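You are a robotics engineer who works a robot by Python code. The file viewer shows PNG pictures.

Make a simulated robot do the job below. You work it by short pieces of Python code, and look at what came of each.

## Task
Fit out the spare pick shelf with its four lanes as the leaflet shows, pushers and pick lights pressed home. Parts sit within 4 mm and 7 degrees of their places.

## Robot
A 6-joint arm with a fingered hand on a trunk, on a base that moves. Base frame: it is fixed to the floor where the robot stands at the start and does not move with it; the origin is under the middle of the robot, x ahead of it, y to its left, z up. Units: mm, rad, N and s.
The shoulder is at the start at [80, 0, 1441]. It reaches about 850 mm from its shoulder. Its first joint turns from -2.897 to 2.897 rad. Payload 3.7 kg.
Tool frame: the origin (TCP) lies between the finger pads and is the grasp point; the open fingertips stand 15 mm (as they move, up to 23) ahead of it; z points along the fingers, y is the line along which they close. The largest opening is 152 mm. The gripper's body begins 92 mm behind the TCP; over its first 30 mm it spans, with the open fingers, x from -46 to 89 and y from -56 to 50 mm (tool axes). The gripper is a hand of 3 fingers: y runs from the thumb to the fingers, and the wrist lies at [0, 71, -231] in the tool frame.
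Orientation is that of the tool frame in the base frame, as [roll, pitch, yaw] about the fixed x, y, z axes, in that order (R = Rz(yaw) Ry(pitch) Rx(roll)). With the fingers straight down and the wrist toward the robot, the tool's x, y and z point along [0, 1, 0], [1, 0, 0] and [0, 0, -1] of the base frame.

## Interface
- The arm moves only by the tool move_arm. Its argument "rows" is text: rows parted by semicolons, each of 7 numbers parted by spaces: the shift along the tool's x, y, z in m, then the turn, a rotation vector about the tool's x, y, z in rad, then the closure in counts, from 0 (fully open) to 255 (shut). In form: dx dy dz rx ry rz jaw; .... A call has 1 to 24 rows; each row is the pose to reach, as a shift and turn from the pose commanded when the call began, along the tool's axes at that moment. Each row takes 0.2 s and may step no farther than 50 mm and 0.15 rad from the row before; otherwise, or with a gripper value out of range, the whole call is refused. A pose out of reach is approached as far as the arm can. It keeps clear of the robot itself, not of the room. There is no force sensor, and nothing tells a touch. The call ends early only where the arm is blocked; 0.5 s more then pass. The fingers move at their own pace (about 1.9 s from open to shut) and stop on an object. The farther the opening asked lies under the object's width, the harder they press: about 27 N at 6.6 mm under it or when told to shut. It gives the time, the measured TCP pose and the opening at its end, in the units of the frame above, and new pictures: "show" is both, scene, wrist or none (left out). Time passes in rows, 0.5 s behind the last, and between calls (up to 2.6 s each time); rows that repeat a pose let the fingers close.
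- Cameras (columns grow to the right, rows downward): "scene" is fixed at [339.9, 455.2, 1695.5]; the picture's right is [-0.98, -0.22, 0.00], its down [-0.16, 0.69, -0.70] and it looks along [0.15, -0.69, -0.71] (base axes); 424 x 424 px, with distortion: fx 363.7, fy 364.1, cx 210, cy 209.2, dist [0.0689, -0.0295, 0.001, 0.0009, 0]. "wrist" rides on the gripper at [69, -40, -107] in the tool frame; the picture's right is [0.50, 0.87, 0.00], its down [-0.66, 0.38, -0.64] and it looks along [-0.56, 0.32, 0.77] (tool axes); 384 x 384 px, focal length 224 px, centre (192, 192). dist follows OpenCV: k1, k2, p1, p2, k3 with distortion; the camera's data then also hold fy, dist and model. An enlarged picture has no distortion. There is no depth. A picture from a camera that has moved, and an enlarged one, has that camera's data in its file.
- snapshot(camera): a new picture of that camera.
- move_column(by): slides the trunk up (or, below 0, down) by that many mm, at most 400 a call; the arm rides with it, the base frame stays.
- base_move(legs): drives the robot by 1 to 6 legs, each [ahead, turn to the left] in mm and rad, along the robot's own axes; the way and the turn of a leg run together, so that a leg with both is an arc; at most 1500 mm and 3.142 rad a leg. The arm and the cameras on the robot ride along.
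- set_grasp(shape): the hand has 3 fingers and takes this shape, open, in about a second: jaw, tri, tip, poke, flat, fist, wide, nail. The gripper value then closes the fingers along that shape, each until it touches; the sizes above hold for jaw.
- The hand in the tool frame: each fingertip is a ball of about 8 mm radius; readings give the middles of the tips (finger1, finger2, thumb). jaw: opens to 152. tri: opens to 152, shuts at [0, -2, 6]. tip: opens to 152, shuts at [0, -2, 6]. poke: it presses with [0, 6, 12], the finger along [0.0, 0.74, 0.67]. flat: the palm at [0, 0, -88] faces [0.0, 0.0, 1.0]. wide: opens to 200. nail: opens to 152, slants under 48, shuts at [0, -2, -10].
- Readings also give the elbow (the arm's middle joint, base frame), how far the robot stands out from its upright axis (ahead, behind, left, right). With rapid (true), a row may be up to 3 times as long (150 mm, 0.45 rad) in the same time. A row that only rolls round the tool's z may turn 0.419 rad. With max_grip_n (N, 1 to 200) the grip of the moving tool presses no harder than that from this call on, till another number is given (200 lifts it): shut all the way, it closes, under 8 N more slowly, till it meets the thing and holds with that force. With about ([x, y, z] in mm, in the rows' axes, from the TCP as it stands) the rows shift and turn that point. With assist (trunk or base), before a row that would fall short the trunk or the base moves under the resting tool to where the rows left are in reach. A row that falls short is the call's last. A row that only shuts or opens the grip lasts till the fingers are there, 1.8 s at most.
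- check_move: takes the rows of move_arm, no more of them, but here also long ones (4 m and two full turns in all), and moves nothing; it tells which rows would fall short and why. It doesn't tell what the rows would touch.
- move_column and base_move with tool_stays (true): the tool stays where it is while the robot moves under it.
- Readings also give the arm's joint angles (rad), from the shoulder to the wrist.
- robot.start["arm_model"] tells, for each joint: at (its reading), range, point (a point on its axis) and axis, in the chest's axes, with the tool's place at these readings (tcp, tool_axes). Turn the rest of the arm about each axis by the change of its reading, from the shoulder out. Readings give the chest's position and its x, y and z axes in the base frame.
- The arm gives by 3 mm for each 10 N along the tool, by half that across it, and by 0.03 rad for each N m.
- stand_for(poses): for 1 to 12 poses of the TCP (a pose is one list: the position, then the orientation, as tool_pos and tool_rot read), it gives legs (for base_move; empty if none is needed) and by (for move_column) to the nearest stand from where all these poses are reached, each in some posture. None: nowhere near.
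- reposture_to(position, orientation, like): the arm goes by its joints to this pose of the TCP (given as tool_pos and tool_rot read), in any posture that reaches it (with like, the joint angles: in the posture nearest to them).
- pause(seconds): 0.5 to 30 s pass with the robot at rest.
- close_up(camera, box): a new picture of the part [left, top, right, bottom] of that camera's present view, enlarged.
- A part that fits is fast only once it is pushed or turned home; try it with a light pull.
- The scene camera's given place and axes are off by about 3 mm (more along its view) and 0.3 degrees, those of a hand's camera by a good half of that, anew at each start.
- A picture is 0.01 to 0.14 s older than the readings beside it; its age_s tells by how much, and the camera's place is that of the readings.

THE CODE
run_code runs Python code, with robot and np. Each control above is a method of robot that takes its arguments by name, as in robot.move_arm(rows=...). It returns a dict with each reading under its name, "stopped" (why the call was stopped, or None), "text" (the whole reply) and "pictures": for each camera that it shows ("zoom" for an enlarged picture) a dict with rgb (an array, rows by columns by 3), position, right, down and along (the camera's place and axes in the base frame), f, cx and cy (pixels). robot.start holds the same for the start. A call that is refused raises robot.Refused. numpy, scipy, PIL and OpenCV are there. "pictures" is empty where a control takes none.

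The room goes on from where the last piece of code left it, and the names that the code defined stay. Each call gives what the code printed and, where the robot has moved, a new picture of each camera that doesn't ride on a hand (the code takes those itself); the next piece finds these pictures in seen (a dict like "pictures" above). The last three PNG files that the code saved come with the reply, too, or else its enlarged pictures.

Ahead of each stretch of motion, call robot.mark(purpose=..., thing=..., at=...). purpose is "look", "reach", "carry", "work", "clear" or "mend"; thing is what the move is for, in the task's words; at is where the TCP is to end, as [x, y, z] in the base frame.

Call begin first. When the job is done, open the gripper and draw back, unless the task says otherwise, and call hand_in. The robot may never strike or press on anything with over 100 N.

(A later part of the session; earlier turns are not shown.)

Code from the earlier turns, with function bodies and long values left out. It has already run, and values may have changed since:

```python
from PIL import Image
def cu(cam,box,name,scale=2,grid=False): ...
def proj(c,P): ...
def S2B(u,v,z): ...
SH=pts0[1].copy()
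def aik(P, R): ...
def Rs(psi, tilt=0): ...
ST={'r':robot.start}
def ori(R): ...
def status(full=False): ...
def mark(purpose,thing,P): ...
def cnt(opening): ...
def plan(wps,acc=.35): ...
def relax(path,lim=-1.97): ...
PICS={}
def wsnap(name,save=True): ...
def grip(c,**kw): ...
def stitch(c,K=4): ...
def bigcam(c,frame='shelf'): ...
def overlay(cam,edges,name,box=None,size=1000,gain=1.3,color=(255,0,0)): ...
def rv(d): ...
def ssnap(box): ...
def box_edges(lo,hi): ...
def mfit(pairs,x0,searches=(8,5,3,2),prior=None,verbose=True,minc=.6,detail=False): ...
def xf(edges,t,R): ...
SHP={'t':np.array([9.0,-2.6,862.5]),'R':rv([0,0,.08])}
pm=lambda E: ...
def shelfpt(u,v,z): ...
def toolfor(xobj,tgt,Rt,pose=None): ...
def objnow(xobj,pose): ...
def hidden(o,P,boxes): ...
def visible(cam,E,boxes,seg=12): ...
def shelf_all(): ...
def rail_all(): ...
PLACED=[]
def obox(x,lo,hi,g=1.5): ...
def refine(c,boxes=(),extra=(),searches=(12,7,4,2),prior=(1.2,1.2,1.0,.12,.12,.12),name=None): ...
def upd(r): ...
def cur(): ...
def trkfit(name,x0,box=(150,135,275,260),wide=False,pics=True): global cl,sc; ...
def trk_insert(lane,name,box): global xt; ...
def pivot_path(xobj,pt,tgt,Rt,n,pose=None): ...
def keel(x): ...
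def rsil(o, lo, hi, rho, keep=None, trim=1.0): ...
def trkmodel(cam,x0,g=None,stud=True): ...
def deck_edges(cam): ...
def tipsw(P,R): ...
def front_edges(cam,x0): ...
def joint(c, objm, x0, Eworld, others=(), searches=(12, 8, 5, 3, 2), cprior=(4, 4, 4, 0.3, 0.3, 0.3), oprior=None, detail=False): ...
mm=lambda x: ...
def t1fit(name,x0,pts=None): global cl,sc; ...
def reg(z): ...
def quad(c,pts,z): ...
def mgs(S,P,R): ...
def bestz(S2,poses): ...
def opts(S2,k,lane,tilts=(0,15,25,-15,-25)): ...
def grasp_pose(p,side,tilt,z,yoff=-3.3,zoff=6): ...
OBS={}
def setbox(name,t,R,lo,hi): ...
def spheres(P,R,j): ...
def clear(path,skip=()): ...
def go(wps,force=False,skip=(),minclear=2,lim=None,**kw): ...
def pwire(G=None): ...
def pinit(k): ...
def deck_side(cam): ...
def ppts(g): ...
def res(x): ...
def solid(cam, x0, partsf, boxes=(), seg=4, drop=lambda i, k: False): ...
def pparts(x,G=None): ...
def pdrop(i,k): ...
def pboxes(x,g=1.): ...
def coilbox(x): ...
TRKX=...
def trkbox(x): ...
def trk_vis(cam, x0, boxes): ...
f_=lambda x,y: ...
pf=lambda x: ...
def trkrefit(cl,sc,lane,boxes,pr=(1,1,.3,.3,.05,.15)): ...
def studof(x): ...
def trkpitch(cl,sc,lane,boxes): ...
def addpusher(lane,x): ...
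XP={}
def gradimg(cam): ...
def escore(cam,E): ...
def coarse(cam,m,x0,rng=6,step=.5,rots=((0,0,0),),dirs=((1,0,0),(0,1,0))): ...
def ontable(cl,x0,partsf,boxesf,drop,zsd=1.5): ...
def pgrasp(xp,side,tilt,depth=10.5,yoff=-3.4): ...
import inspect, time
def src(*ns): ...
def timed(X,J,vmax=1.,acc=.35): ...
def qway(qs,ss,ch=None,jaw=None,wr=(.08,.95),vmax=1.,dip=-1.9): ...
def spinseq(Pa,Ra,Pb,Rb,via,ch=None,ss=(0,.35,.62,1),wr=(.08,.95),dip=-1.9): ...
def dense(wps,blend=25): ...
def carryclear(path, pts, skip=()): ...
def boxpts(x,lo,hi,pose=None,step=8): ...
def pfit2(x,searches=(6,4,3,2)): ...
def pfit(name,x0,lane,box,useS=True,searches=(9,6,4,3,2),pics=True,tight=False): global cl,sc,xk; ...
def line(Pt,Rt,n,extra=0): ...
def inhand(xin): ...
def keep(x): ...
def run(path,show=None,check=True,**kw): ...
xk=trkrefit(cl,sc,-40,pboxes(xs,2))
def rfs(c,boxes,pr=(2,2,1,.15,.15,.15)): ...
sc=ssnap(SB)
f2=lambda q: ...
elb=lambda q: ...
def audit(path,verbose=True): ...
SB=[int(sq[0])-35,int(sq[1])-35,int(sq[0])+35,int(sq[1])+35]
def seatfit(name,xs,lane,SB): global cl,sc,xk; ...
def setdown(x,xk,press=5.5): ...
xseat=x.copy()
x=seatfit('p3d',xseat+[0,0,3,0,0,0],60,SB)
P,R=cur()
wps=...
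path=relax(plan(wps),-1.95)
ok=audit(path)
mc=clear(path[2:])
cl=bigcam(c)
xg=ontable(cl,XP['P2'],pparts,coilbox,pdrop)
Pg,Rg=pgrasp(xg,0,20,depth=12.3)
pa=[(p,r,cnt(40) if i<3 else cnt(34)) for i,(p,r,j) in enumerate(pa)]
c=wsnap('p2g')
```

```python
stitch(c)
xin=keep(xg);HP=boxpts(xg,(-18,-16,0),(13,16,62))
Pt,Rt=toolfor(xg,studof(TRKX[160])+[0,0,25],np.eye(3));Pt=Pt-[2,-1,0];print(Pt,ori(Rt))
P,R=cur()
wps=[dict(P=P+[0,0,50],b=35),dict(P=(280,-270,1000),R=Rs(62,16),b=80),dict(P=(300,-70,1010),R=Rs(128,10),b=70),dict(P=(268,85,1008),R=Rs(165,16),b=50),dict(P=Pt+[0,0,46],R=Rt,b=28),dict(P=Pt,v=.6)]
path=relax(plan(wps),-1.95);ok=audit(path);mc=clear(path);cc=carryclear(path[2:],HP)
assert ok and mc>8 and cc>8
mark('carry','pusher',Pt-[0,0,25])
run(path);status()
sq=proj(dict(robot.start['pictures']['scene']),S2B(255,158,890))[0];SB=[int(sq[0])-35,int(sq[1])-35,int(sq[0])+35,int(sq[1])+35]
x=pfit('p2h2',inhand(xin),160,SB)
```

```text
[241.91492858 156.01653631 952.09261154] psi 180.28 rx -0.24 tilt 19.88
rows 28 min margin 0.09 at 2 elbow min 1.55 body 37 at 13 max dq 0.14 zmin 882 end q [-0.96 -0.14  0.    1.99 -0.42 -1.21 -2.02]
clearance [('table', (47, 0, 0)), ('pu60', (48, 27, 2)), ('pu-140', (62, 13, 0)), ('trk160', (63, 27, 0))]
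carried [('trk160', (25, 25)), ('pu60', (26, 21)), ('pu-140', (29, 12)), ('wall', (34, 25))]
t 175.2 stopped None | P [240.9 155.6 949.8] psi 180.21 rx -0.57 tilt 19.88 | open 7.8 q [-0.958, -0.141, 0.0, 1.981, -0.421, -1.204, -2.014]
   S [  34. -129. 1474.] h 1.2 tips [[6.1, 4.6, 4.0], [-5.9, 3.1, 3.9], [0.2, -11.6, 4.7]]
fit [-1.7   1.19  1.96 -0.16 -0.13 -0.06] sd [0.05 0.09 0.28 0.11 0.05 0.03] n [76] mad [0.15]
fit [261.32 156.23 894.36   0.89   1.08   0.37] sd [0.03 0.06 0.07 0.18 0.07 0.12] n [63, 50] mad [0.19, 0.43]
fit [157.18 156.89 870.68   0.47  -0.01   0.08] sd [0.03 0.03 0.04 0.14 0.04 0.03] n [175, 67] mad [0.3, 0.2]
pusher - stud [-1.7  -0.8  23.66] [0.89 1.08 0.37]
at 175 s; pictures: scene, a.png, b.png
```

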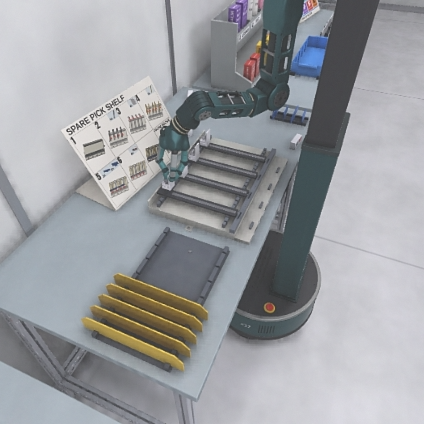

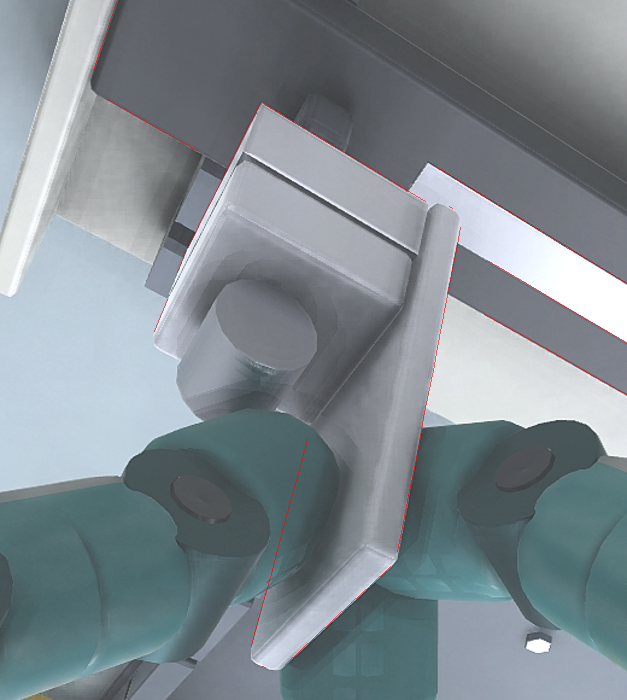

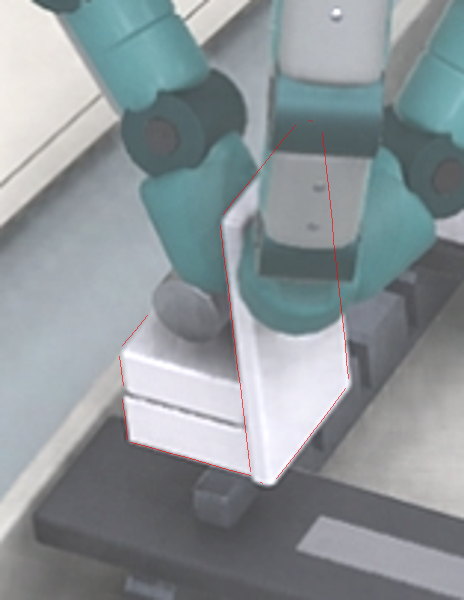

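```python
xin=keep(x)
Pt,Rt=toolfor(x,studof(xk)+[0,0,11.5],rv([0,0,xk[5]]))
run(line(Pt,Rt,3));status()
x=pfit('p2a',inhand(xin),160,SB,tight=True)
```

```text
t 176.3 stopped None | P [241.2 158.9 936.5] psi 180.21 rx 0.41 tilt 19.02 | open 7.8 q [-0.983, -0.136, 0.0, 1.934, -0.461, -1.176, -1.981]
   S [  34. -129. 1474.] h 1.2 tips [[6.1, 4.6, 4.0], [-5.9, 3.1, 3.9], [0.2, -11.6, 4.7]]
fit [-1.93  2.19 -0.53 -0.11 -0.1   0.66] sd [0.06 0.09 0.28 0.12 0.05 0.05] n [67] mad [0.36]
fit [262.71 157.56 883.59  -0.31  -0.05  -0.5 ] sd [0.04 0.06 0.07 0.21 0.08 0.13] n [55, 53] mad [0.23, 0.52]
fit [157.26 157.76 871.48   0.34   0.25  -0.38] sd [0.04 0.03 0.04 0.12 0.04 0.03] n [175, 75] mad [0.22, 0.18]
pusher - stud [-0.4   0.49 12.58] [-0.31 -0.05 -0.5 ]
at 176 s; pictures: scene, a.png, b.png
```

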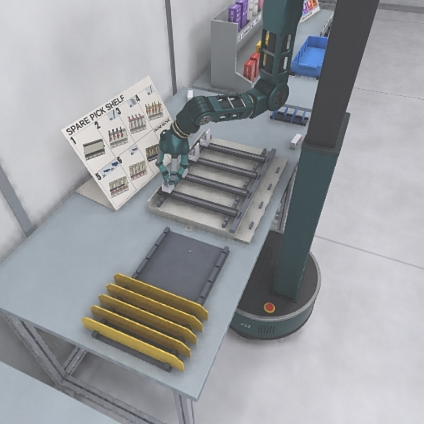

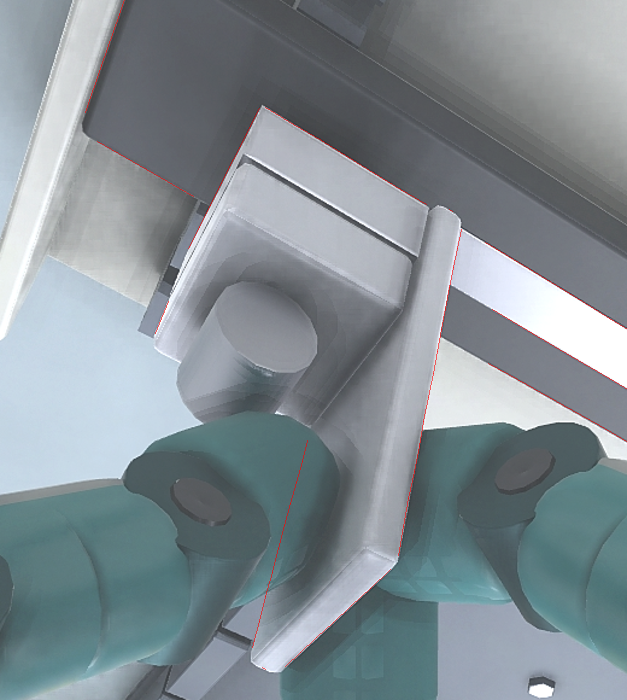

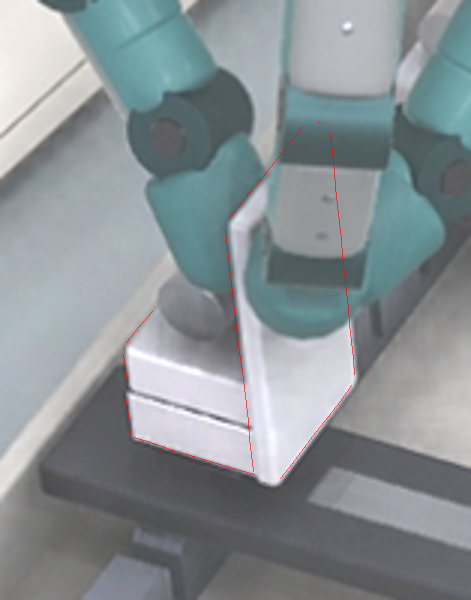

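```python
c=PICS['p2a']
cl=refine(c,pboxes(x,4),extra=deck_edges(bigcam(c)),searches=(16,10,6,4,2),prior=(2,2,.7,.05,.05,.05));ST['pose']=c['pose']
ms=[(cm,solid(cm,x,pparts,coilbox(x),drop=pdrop)) for cm in (cl,sc)]
x=mfit(ms,x,searches=(8,6,4,3,2),prior=[9,9,3,9,9,9],minc=1.)
xk=trkrefit(cl,sc,160,pboxes(x,2));print('pusher - stud',(x[:3]-studof(xk)).round(2),x[3:].round(2))
overlay(cl,cl['E'],'a',size=800,gain=1.2)
```

```text
fit [-1.29  0.26 -0.29 -0.02 -0.03  0.05] sd [0.08 0.11 0.22 0.06 0.05 0.06] n [46] mad [0.08]
fit [262.23 159.15 884.53   1.6    0.7    0.96] sd [0.04 0.08 0.09 0.28 0.11 0.15] n [52, 45] mad [0.38, 0.73]
fit [156.6  158.14 871.91  -0.11  -0.03   0.08] sd [0.03 0.03 0.04 0.12 0.03 0.03] n [179, 76] mad [0.21, 0.12]
pusher - stud [-0.22  0.87 12.57] [1.6  0.7  0.96]
at 176 s; pictures: a.png
```

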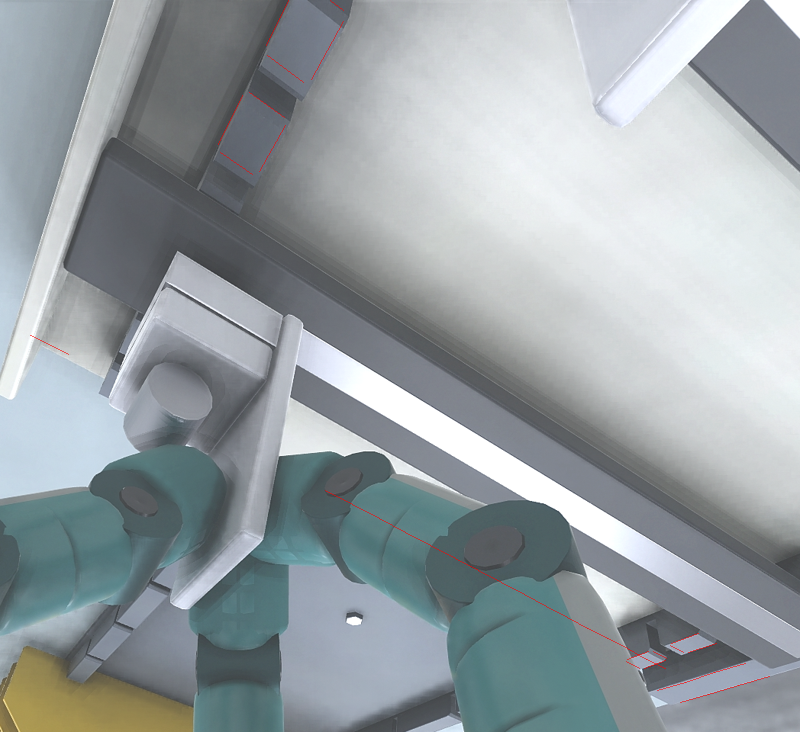

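```python
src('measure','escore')
def refine2(c,boxes=(),extra=(),prior=(3,3,3,.1,.1,.1),rng=3.5,guess=(0,0,0),verbose=True):
    c.setdefault('pose_read',c['pose']);c['pose']=c['pose_read'];cam=bigcam(c);P,R=c['pose'];gradimg(cam)
    E=visible(cam,xf(shelf_all()+rail_all(),SHP['t'],SHP['R'])+list(extra),list(boxes)+PLACED)
    A=np.array([[e[0],e[1]] for e in E]);g=np.arange(-rng,rng+.01,.7)
    sc_=sorted([(escore(cam,A+np.array([a,b,d])+guess),a,b,d) for a in g for b in g for d in np.arange(-2.8,2.9,.7)],reverse=True)
    d0=np.array(sc_[0][1:])+guess
    mod=lambda x:xf(E,P+x[:3]-rv(x[3:])@P,rv(x[3:]))
    x=mfit([(cam,mod)],np.r_[d0,0,0,0],searches=(6,4,3,2),prior=np.array(prior)*2,verbose=verbose)
    D=rv(x[3:]);c['pose']=(P-D.T@x[:3],D.T@R);c['corr']=x
    cam2=bigcam(c);cam2['gray'],cam2['mask']=cam['gray'],cam['mask'];cam2['E']=E
    return cam2
t0=time.time();cl=refine2(c,pboxes(x,4),extra=deck_edges(bigcam(c)));print(time.time()-t0);ST['pose']=c['pose']
xx=inhand(xin);ms=[(cm,solid(cm,xx,pparts,coilbox(xx),drop=pdrop)) for cm in (cl,sc)]
x=mfit(ms,xx,searches=(8,6,4,3,2),prior=[9,9,3,9,9,9],minc=1.)
xk=trkrefit(cl,sc,160,pboxes(x,2));print('pusher - stud',(x[:3]-studof(xk)).round(2),x[3:].round(2))
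overlay(cl,cl['E']+ms[0][1](x),'a',size=800,gain=1.2)
```

```text
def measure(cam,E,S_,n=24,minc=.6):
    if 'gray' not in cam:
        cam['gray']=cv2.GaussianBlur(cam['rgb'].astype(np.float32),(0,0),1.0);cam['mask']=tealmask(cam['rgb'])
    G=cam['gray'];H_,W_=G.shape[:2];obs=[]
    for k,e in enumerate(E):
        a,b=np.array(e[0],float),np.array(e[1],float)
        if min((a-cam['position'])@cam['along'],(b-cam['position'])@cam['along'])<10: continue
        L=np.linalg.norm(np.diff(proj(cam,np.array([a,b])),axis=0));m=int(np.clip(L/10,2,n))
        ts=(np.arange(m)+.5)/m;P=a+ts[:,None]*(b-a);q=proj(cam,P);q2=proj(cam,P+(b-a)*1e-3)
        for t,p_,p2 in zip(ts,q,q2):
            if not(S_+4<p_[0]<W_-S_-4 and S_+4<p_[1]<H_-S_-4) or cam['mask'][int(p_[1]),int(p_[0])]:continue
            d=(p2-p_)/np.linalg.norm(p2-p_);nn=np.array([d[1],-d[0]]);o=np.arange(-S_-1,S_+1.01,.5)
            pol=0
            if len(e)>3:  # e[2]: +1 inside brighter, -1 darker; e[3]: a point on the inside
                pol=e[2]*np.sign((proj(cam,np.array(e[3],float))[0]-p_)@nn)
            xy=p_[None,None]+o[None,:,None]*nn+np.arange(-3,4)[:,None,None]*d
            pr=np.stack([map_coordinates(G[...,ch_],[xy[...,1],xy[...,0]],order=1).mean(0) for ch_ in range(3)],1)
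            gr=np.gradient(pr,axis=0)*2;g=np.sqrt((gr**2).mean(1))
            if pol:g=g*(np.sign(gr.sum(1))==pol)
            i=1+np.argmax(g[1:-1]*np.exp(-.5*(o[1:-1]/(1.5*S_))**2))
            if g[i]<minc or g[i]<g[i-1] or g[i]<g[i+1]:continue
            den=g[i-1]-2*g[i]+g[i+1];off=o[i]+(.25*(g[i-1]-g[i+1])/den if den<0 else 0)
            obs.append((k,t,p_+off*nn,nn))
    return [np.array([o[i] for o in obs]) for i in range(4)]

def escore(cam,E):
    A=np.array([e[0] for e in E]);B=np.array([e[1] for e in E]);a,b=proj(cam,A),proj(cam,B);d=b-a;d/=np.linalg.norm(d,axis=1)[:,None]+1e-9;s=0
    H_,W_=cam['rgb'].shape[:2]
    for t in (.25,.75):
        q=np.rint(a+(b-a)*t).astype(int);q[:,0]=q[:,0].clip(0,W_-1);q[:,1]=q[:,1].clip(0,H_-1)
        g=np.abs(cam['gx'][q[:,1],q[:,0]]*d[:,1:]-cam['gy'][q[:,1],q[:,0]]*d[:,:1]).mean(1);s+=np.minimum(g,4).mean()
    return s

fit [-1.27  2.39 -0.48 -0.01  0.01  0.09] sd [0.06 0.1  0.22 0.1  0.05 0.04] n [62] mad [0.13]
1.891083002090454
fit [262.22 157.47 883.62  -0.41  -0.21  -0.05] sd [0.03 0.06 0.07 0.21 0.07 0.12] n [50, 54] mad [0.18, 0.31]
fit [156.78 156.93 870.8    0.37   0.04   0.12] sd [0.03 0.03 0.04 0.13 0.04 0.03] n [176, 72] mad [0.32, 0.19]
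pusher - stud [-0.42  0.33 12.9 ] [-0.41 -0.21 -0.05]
at 176 s; pictures: a.png
```

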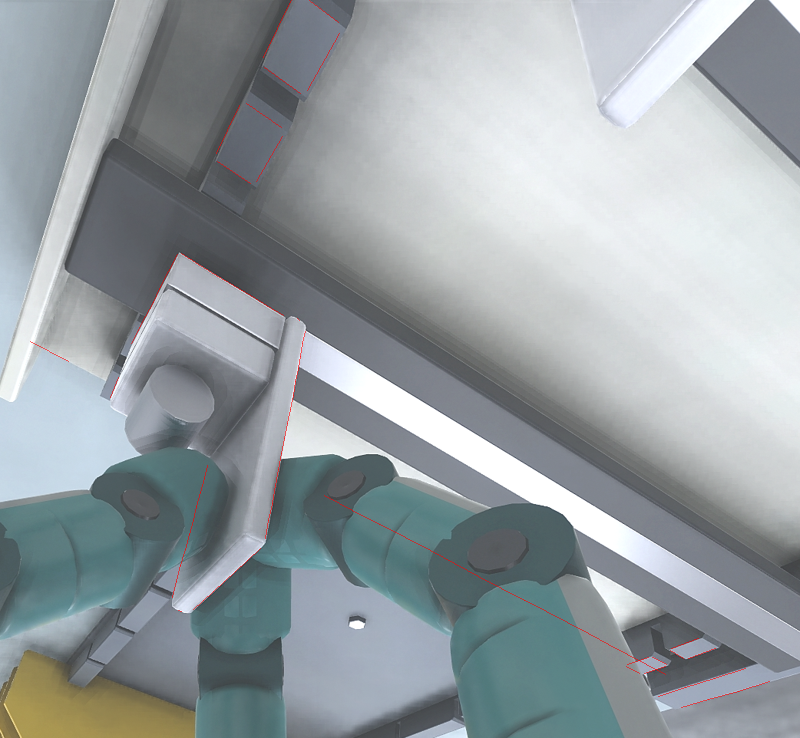

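```python
def seatfit(name,xs,lane,SB):
    global cl,sc,xk
    c=wsnap(name,False);stitch(c);c['pose_read']=c['pose']
    cl=refine2(c,pboxes(xs,4),extra=deck_edges(bigcam(c)));ST['pose']=c['pose'];sc=ssnap(SB)
    ms=[(cm,solid(cm,xs,pparts,coilbox(xs),drop=pdrop)) for cm in (cl,sc)]
    x=mfit(ms,xs,searches=(8,6,4,3,2),prior=[9,9,3,9,9,9],minc=1.)
    overlay(sc,ms[1][1](x),'b',size=600,gain=1.3);return x
ok=setdown(x,xk)
x=seatfit('p2c',np.r_[studof(xk)+[0,0,.3],0,0,xk[5]],160,SB)
```

```text
went down 10.1 of 12.9
t 177.8 stopped None | P [242.2 156.6 926.4] psi 180.22 rx 0.35 tilt 19.54 | open 8.3 q [-0.972, -0.143, 0.0, 1.892, -0.459, -1.124, -1.962]
   S [  34. -130. 1474.] h 1.2 tips [[6.1, 4.6, 4.0], [-5.9, 3.1, 3.9], [0.2, -11.9, 6.0]]
fit [-0.61  0.84  1.39  0.04 -0.03  0.1 ] sd [0.05 0.07 0.21 0.1  0.04 0.04] n [59] mad [0.15]
fit [262.94 156.9  871.96  -0.16  -0.71  -0.14] sd [0.03 0.06 0.07 0.21 0.07 0.11] n [57, 57] mad [0.2, 0.38]
at 178 s; pictures: scene, b.png
```

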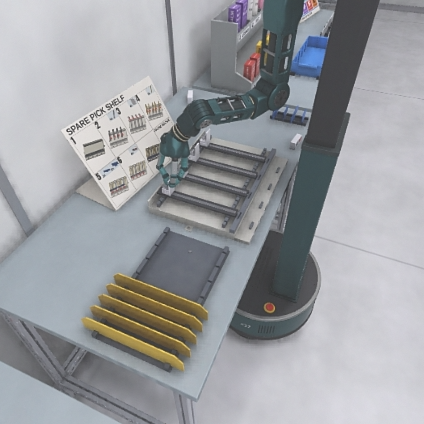

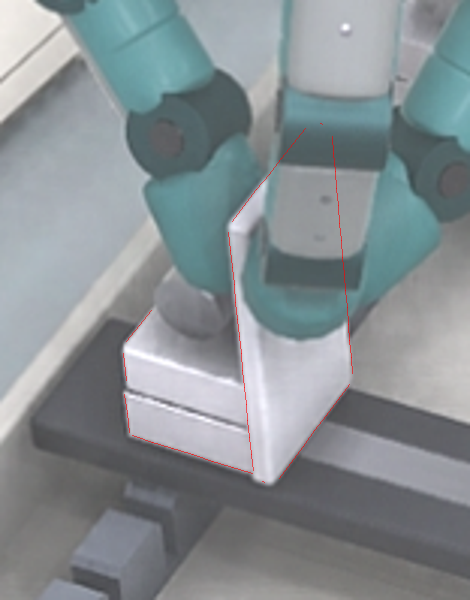

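```python
P,R=cur();run([(P+[0,0,-k],R,255) for k in (2,4,5.5,5.5)]);status()
x=seatfit('p2c2',np.r_[studof(xk)+[0,0,.3],0,0,xk[5]],160,SB)
```

```text
t 179.1 stopped None | P [241.7 156.9 925.1] psi 180.18 rx 0.46 tilt 19.88 | open 8.3 q [-0.969, -0.143, 0.0, 1.885, -0.459, -1.112, -1.958]
   S [  32. -130. 1474.] h 1.2 tips [[6.1, 4.6, 4.0], [-5.9, 3.1, 3.9], [0.2, -11.9, 6.0]]
fit [-1.86  1.14  1.13 -0.06 -0.04 -0.02] sd [0.04 0.07 0.19 0.09 0.03 0.03] n [73] mad [0.21]
fit [263.19 156.93 870.97  -0.48  -0.25   0.01] sd [0.03 0.06 0.07 0.2  0.07 0.12] n [54, 58] mad [0.14, 0.35]
at 179 s; pictures: scene, b.png
```

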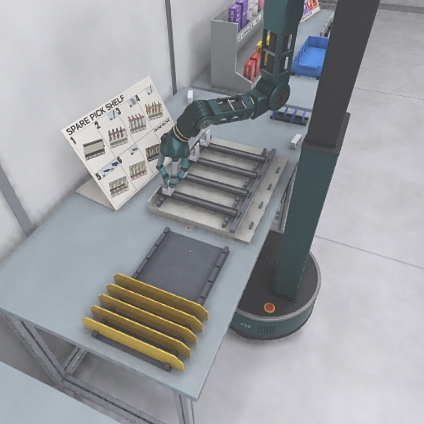

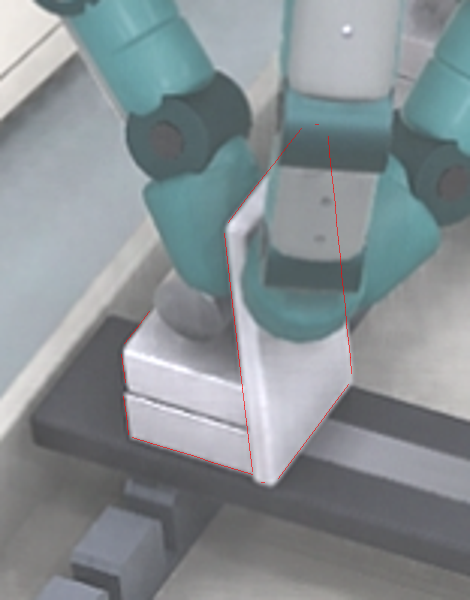

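```python
xseat=x.copy();P,R=cur()
run([(P+[0,0,k],R,255) for k in (3,6.5,9.5)]);status()
x=seatfit('p2d',xseat+[0,0,3,0,0,0],160,SB)
_=trkpitch(cl,sc,160,pboxes(x,2))
```

```text
t 180.3 stopped None | P [241.8 158.  929.1] psi 180.20 rx 0.25 tilt 19.37 | open 8.2 q [-0.97, -0.141, 0.0, 1.902, -0.454, -1.136, -1.97]
   S [  34. -129. 1474.] h 1.2 tips [[6.1, 4.6, 4.0], [-5.9, 3.1, 3.9], [0.2, -11.9, 6.0]]
fit [-1.86  2.71  1.36 -0.12 -0.03  0.03] sd [0.04 0.08 0.2  0.09 0.04 0.03] n [68] mad [0.15]
fit [263.17 156.86 874.22   0.06  -0.32  -0.29] sd [0.03 0.06 0.07 0.2  0.07 0.12] n [60, 52] mad [0.16, 0.32]
fit [157.86   4.25  -0.56] sd [0.04 0.07 0.04] n [51, 66] mad [0.69, 0.35]
rear lifted by 4.25
at 180 s; pictures: scene, b.png
```

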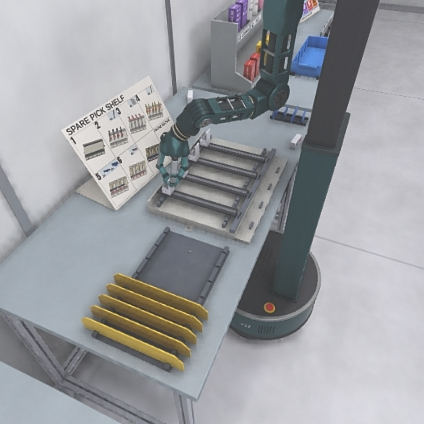

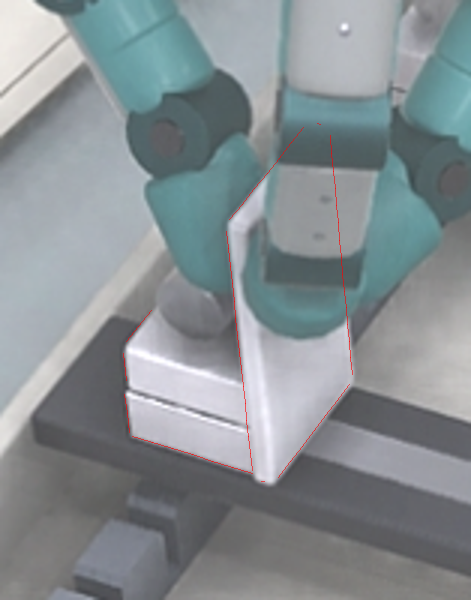

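```python
P,R=cur()
run([(P+[0,0,-2],R,255),(P+[0,0,-3.8],R,255)])
mark('clear','pusher',P+[0,0,40])
grip(cnt(36));addpusher(160,np.r_[xseat[:3],0,0,0])
z=cu('scene',[75,250,225,400],'a',2.4)
z=cu('scene',[55,65,195,205],'b',2.6)
```

```text
t 183.0 stopped None | P [242.3 157.2 924.9] psi 180.28 rx 0.19 tilt 19.48 | open 37.3 q [-0.97, -0.141, 0.0, 1.887, -0.459, -1.122, -1.963]
   S [  34. -129. 1474.] h 1.2 tips [[22.8, 12.8, 6.1], [-22.7, 13.6, 5.7], [-0.8, -26.0, 6.0]]
at 183 s; pictures: scene, a.png, b.png
```

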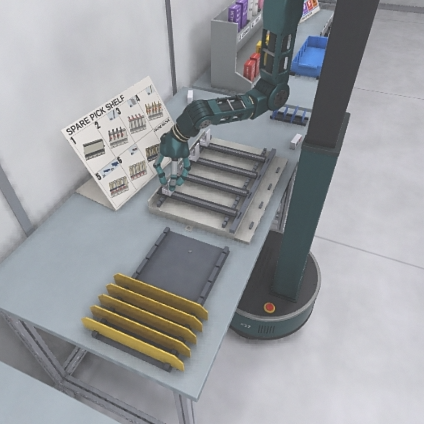

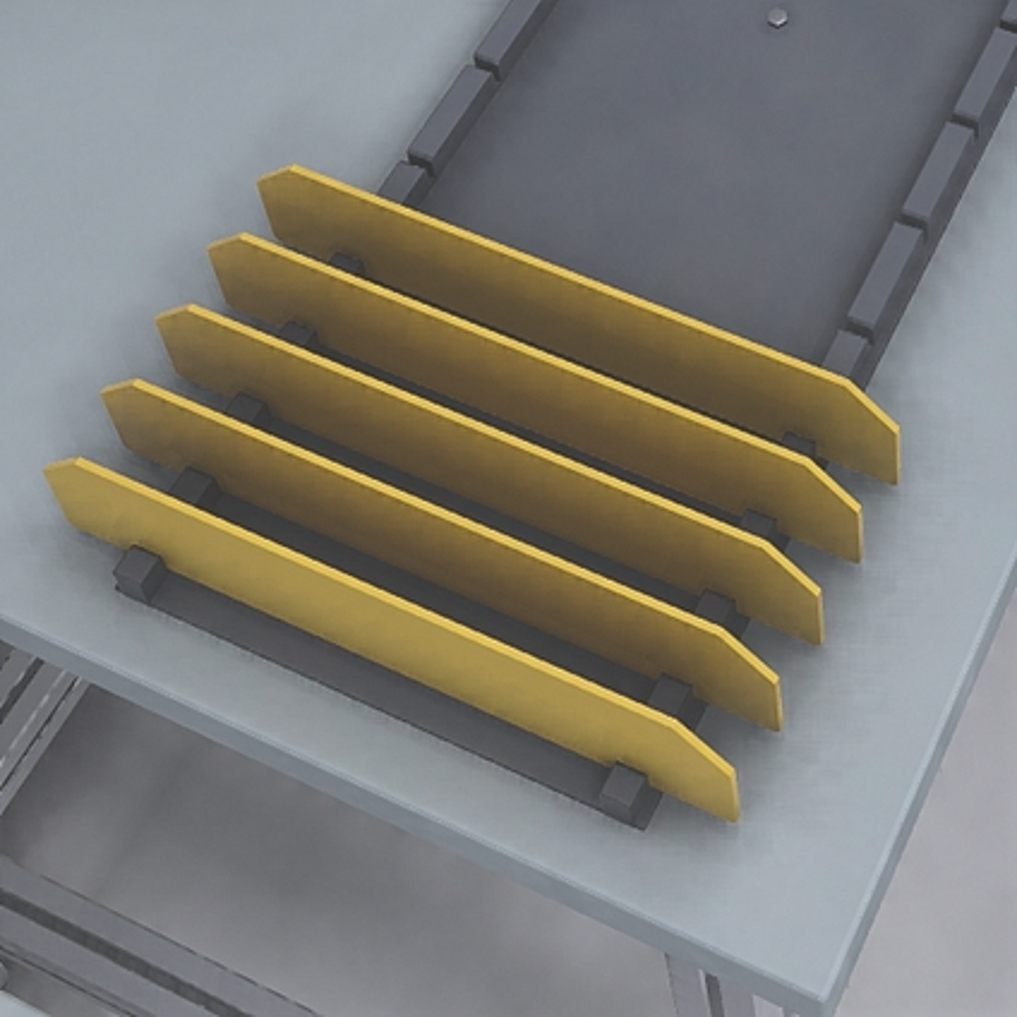

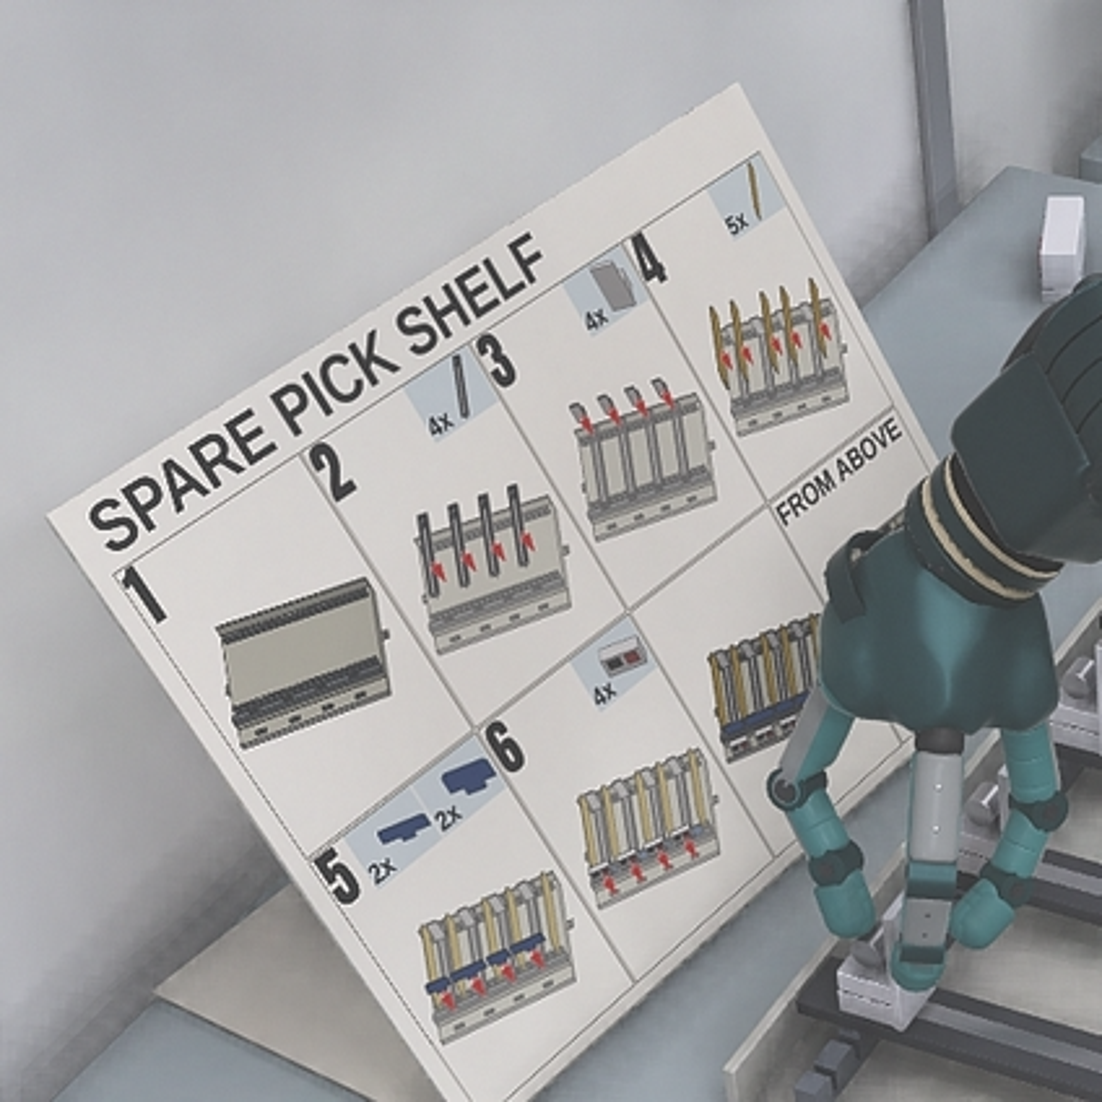

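```python
scD=ssnap([70,255,220,395])
def dpoly(G):
    L,H=G['L']/2,G['H']
    return [(-L,0),(L,0),(L,H-G['rz']),(L-G['rx'],H),(-L+G['fx'],H),(-L,H-G['fz'])]
DG=dict(L=280.,H=60.,rx=12.,rz=12.,fx=22.,fz=22.,t=1.5)
def dsil(o,G):
    # silhouette edges of the divider prism seen from o (own frame); keys for a fixed order
    p=dpoly(G);n=len(p);side=np.sign(o[1]);K=[];front=[]
    for i in range(n):
        a,b=np.array(p[i]),np.array(p[(i+1)%n]);nn=np.array([b[1]-a[1],a[0]-b[0]]);front.append(nn@(o[[0,2]]-a)>0)
        K.append((i,-side if front[-1] else side))
    return K
def dedge(G,k,trim=1.5):
    p=dpoly(G);i,s=k;a,b=np.array(p[i]),np.array(p[(i+1)%len(p)]);d=(b-a)/np.linalg.norm(b-a);a=a+d*trim;b=b-d*trim
    return np.array([a[0],s*G['t'],a[1]]),np.array([b[0],s*G['t'],b[1]])
def dbox(x,g=1.,G=None): return obox(x,(-140,-1.5,0),(140,1.5,(G or DG)['H']),g)
def dmodel(cam,x0,boxes=(),G0=None,seg=8,only=None):
    G0=G0 or DG;t,R=np.array(x0[:3]),rv(x0[3:6]);K=dsil(R.T@(cam['position']-t),G0);items=[];H_,W_=cam['rgb'].shape[:2]
    for k in K:
        if only is not None and k[0] not in only: continue
        a,b=dedge(G0,k);n=max(1,int(np.linalg.norm(b-a)/seg));s=np.linspace(0,1,n+1);P=t+(a+s[:,None]*(b-a))@R.T
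        q=proj(cam,P);ok=~hidden(cam['position'],P,list(boxes))&((P-cam['position'])@cam['along']>10)&(q[:,0]>0)&(q[:,0]<W_)&(q[:,1]>0)&(q[:,1]<H_)
        items+=[(k,s[j],s[j+1]) for j in range(n) if ok[j] and ok[j+1]]
    def m(x,G=None):
        G=G or DG;t,R=np.array(x[:3]),rv(x[3:6]);C={k:dedge(G,k) for k in K}
        return [(t+R@(C[k][0]+s0*(C[k][1]-C[k][0])),t+R@(C[k][0]+s1*(C[k][1]-C[k][0]))) for k,s0,s1 in items]
    return m
XD=[np.array([105,500.5+34*i,821.,0,0,0]) for i in range(5)]
E=sum([dmodel(scD,XD[i],[dbox(XD[j]) for j in range(5) if j!=i])(XD[i]) for i in range(5)],[])
overlay(scD,E,'a',size=1100,gain=1.2)
```

```text
at 183 s; pictures: a.png
```

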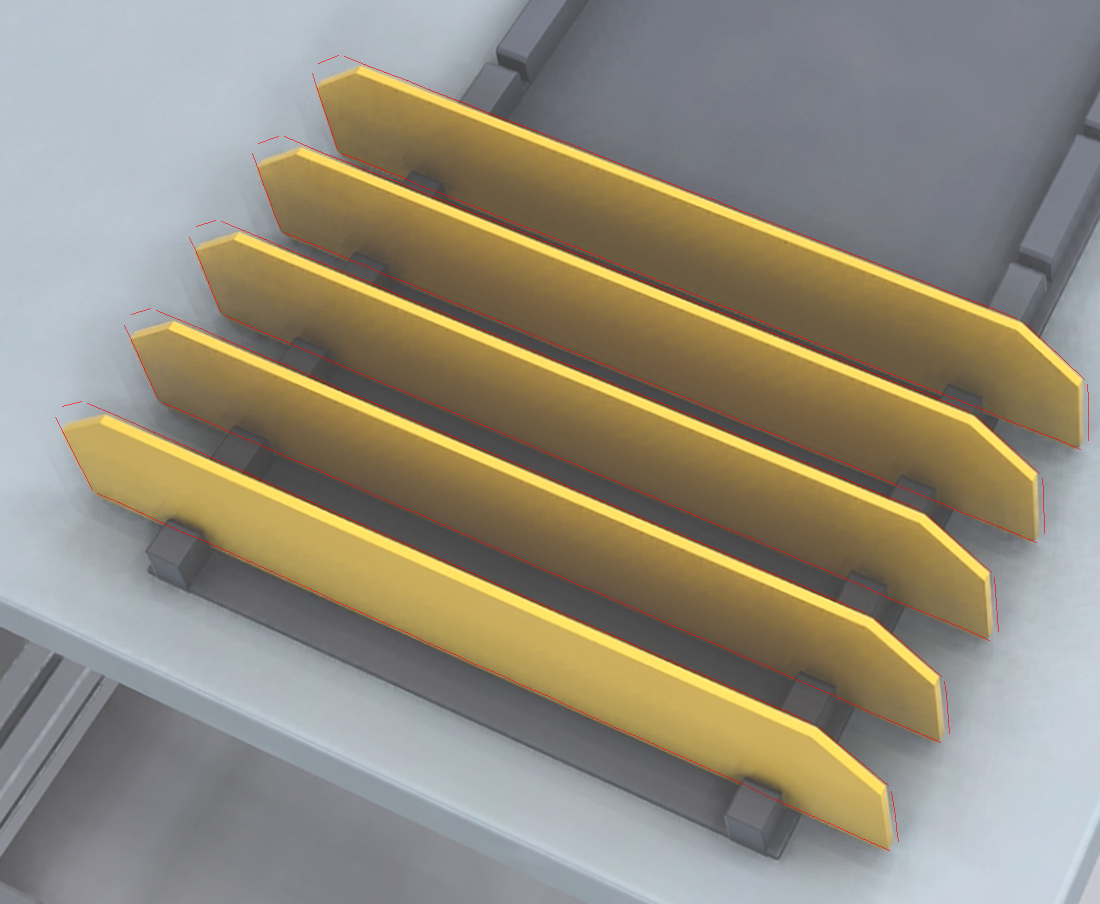

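```python
DG.update(L=278.,rx=15.,rz=15.,fx=22.,fz=22.,H=60.)
XD=[np.array([106,501.5+34*i,820.,0,0,0]) for i in range(5)]
keys=['L','H','rx','rz','fx','fz']
def unpack(y):
    G=dict(DG);G.update(zip(keys,y[:6]));return G,[np.array([y[6+4*i],y[7+4*i],820.,y[8+4*i],0,y[9+4*i]]) for i in range(5)]
y=np.r_[[DG[k] for k in keys],np.array([[x_[0],x_[1],0,0] for x_ in XD]).ravel()]
for ss in ((8,5),(3,2,2)):
    G,Xs=unpack(y);Ms=[dmodel(scD,Xs[i],[dbox(Xs[j]) for j in range(5) if j!=i]+[obox(np.r_[u_,Xs[i][1]+17,816,0,0,0],(-7,-13,0),(7,13,17),1) for u_ in (0,208)],G0=G,seg=14) for i in range(5)]
    def mod(y):
        G,Xs=unpack(y);return sum([Ms[i](Xs[i],G) for i in range(5)],[])
    y=mfit([(scD,mod)],y,searches=ss,prior=[9]*6+[9,9,2,2]*5,minc=1.)
G,Xs=unpack(y);overlay(scD,mod(y),'a',size=1100,gain=1.2)
```

```text
fit [276.37  60.57  19.86  20.07  18.42  18.69 105.57 503.     1.89   0.02 106.57 534.84  -0.2    0.07 106.64 568.7   -0.34   0.07 106.68 602.69  -0.35   0.06 106.43 636.78  -0.27   0.06] sd [0.18 0.74 0.57 0.62 0.49 0.53 0.19 0.06 0.41 0.03 0.16 0.05 0.34 0.03 0.17 0.05 0.31 0.02 0.17 0.04 0.28 0.02 0.23 0.04 0.25 0.02] n [520] mad [0.06]
fit [276.43  59.88  19.92  19.91  18.27  18.43 106.66 501.13   0.43   0.04 106.68 534.85   0.12   0.06 106.79 568.7   -0.06   0.07 106.83 602.69  -0.1    0.06 106.84 636.78  -0.04   0.04] sd [0.21 0.87 0.59 0.67 0.45 0.45 0.38 0.75 0.81 0.04 0.19 0.05 0.41 0.03 0.18 0.05 0.37 0.02 0.18 0.05 0.33 0.02 0.21 0.04 0.3  0.02] n [475] mad [0.04]
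at 183 s; pictures: a.png
```

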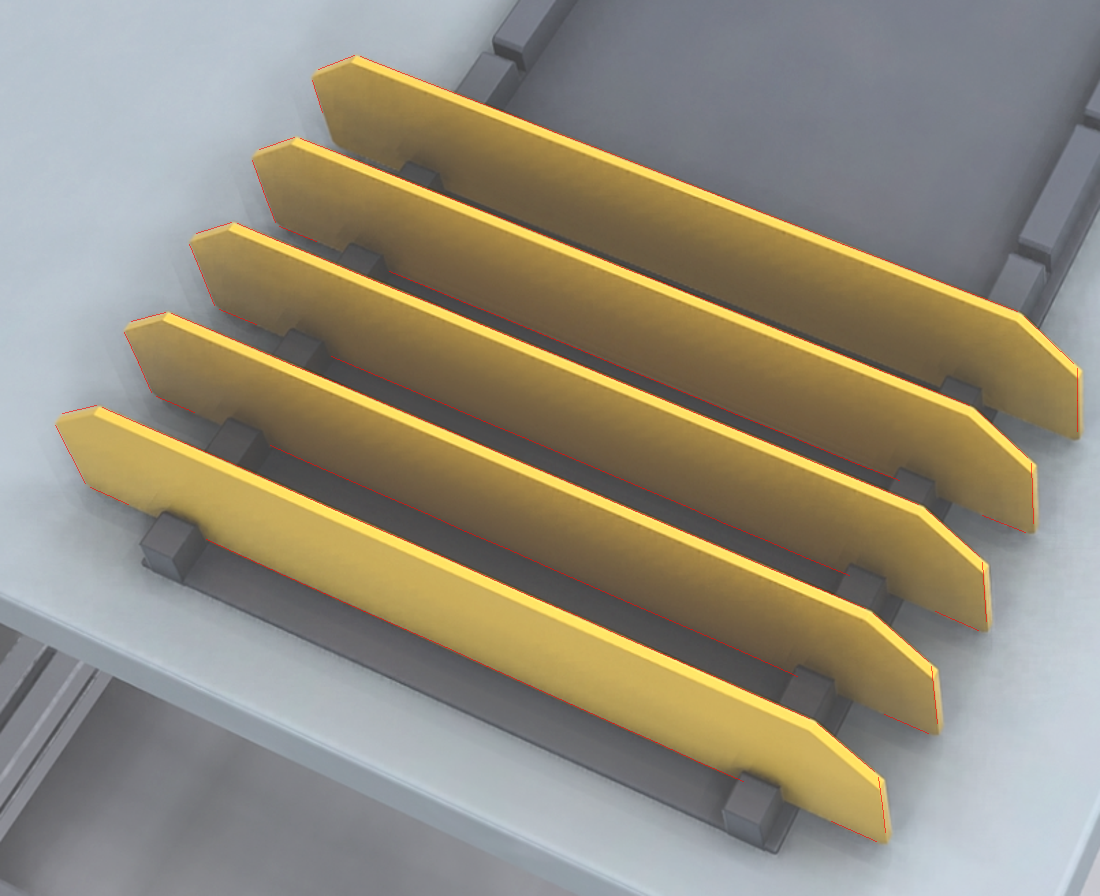

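```python
y[:6]=[278.3,60,20,20,20,20];y[6::4]=105.8;y[8::4]=0;y[7::4]=500.8+34*np.arange(5)
G,Xs=unpack(y);Ms=[dmodel(scD,Xs[i],[dbox(Xs[j]) for j in range(5) if j!=i]+[obox(np.r_[u_,Xs[i][1]+17,816,0,0,0],(-7,-13,0),(7,13,17),1) for u_ in (0,208)],G0=G,seg=14) for i in range(5)]
y=mfit([(scD,mod)],y,searches=(2,1.5,1.5),prior=[9]*6+[9,9,2,2]*5,minc=1.)
G,Xs=unpack(y);q=proj(scD,Xs[4][:3]+[-130,0,30])[0].astype(int);overlay(scD,mod(y),'a',box=[q[0]-90,q[1]-160,q[0]+110,q[1]+50],size=800,gain=1.2)
```

```text
fit [278.14  59.92  19.98  19.83  19.98  20.17 105.98 500.8    0.09   0.05 105.91 534.85   0.11   0.05 105.93 568.7   -0.07   0.07 105.9  602.68  -0.12   0.06 105.85 636.78  -0.05   0.05] sd [0.17 0.77 0.52 0.62 0.42 0.45 0.19 0.06 0.4  0.03 0.17 0.05 0.37 0.03 0.17 0.05 0.33 0.02 0.17 0.05 0.3  0.02 0.18 0.04 0.27 0.02] n [507] mad [0.04]
at 183 s; pictures: a.png
```

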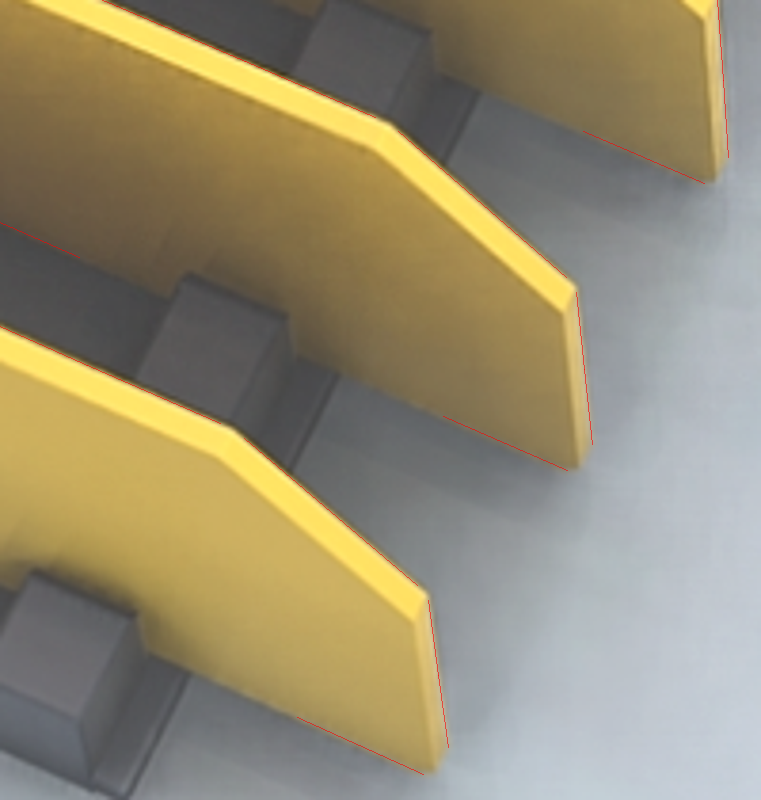

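```python
DG.update(L=278.,H=60.,rx=20.,rz=20.,fx=20.,fz=20.)
XD=[np.array([105.9,500.8+34*i,820.,0,0,0.05]) for i in range(5)]
DV=[200,120,0,-80,-200]
def dgrasp(x,psi,lean,depth=11,yoff=-3.4,along=0):
    R=Rs(psi+x[5],lean if psi==90 else -lean);pl=x[:3]+rv(x[3:])@[along,0,60-depth];return pl-R@[0,yoff,6],R
XS={v:np.r_[shelfpt(148.5,v,-12.5),0,0,.08] for v in DV}
def mq(S,P,R):
    q=aik(np.array(P,float)-np.array(S,float)+SH,R)
    if q is None: return -1,0
    return min(q[5]+2.007,2.97-abs(q[6]),(q[3]-0.5)*.6,2.52-q[3],2.86-abs(q[4])),int(np.sign(q[6]))
SZ=np.arange(1478,1150,-25)
def best(S2,P,R,dz=(0,40)):
    o=[(min(mq((*S2,sz),P+[0,0,d],R)[0] for d in dz),sz) for sz in SZ];m,sz=max(o);return m,sz,mq((*S2,sz),P,R)[1]
for su in (-230,-160):
 for psi in (270,90):
  for lean in (0,15,30):
    print('su',su,'psi',psi,'lean',lean)
    def rng_(x):
        P,R=dgrasp(x,psi,lean);o={}
        for sv in np.arange(-500,1100,20):
            m,sz,b=best((su,sv),P,R)
            if m>.07:o.setdefault(b,[]).append(int(sv))
        return {k:(v[0],v[-1]) for k,v in o.items()}
    print('   pick0',rng_(XD[0]),'  place(v=0)',rng_(XS[0]))
```

```text
su -230 psi 270 lean 0
   pick0 {1: (-60, 580)}   place(v=0) {1: (-500, 220)}
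su -230 psi 270 lean 15
   pick0 {1: (-80, 780)}   place(v=0) {1: (-500, 300)}
su -230 psi 270 lean 30
   pick0 {1: (-120, 820)}   place(v=0) {1: (-500, 340)}
su -230 psi 90 lean 0
   pick0 {-1: (420, 1060)}   place(v=0) {-1: (-80, 520)}
su -230 psi 90 lean 15
   pick0 {-1: (220, 1080)}   place(v=0) {-1: (-300, 560)}
su -230 psi 90 lean 30
   pick0 {-1: (180, 1080)}   place(v=0) {-1: (-340, 600)}
su -160 psi 270 lean 0
   pick0 {1: (-100, 520)}   place(v=0) {1: (-500, 0)}
su -160 psi 270 lean 15
   pick0 {1: (-120, 580)}   place(v=0) {1: (-500, 80)}
su -160 psi 270 lean 30
   pick0 {1: (-140, 640)}   place(v=0) {1: (-500, 340)}
su -160 psi 90 lean 0
   pick0 {-1: (480, 1080)}   place(v=0) {-1: (0, 560)}
su -160 psi 90 lean 15
   pick0 {-1: (420, 1080)}   place(v=0) {-1: (-80, 600)}
su -160 psi 90 lean 30
   pick0 {-1: (360, 1080)}   place(v=0) {-1: (-160, 620)}
at 183 s; pictures: none, as the robot has not moved
```

```python
print(list(PICS))
scS=ssnap([262,88,322,148]);Image.fromarray(np.clip(scS['rgb']*1.3,0,255).astype(np.uint8)).resize((900,900),Image.BICUBIC).save('a.png');print(scS['rgb'].shape)
def vis_in(P):
    o=[]
    for k,c in PICS.items():
        if 'big' in c:
            cam=bigcam(c);q=proj(cam,P)[0];d=(np.array(P)-cam['position'])@cam['along']
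            if d>0 and 0<q[0]<1536 and 0<q[1]<1536:o.append((k,q.round(),round(d)))
    return o
print(vis_in([25,-550,845]),vis_in([90,-550,845]))
Image.fromarray(np.clip(PICS['p2g']['big']*1.4,0,255).astype(np.uint8)).crop((0,280,420,820)).resize((840,1080),Image.BICUBIC).save('b.png')
```

```text
['t4_pre', 't4_at', 't4_grip', 't4_hover', 't4_low', 't4_in', 't3_pre', 't3_grip', 't3_hover', 't3_low', 't3_in', 't2_pre', 't2_hover', 't2_in', 't1_pre', 't1_hover', 't1_b', 't1_c', 't1_d', 't1_e', 't1_f', 't1_g', 't1_h', 't1_i', 'p1_pre', 'p1_grip', 'p1_hover', 'p1_low', 'p1_in', 'p1_pull', 'p4_pre', 'p4_grip', 'p4lift', 'p4h', 'p4a', 'p4b', 'p4c', 'p4d', 'p4e', 'p3h', 'p3g', 'p3h2', 'p3a', 'p3c', 'p3d', 'p2h', 'p2g', 'p2h2', 'p2a', 'p2c', 'p2c2', 'p2d']
(359, 359, 3)
[] [('p2h', array([202., 537.]), 223), ('p2g', array([129., 646.]), 203)]
at 183 s; pictures: a.png, b.png
```

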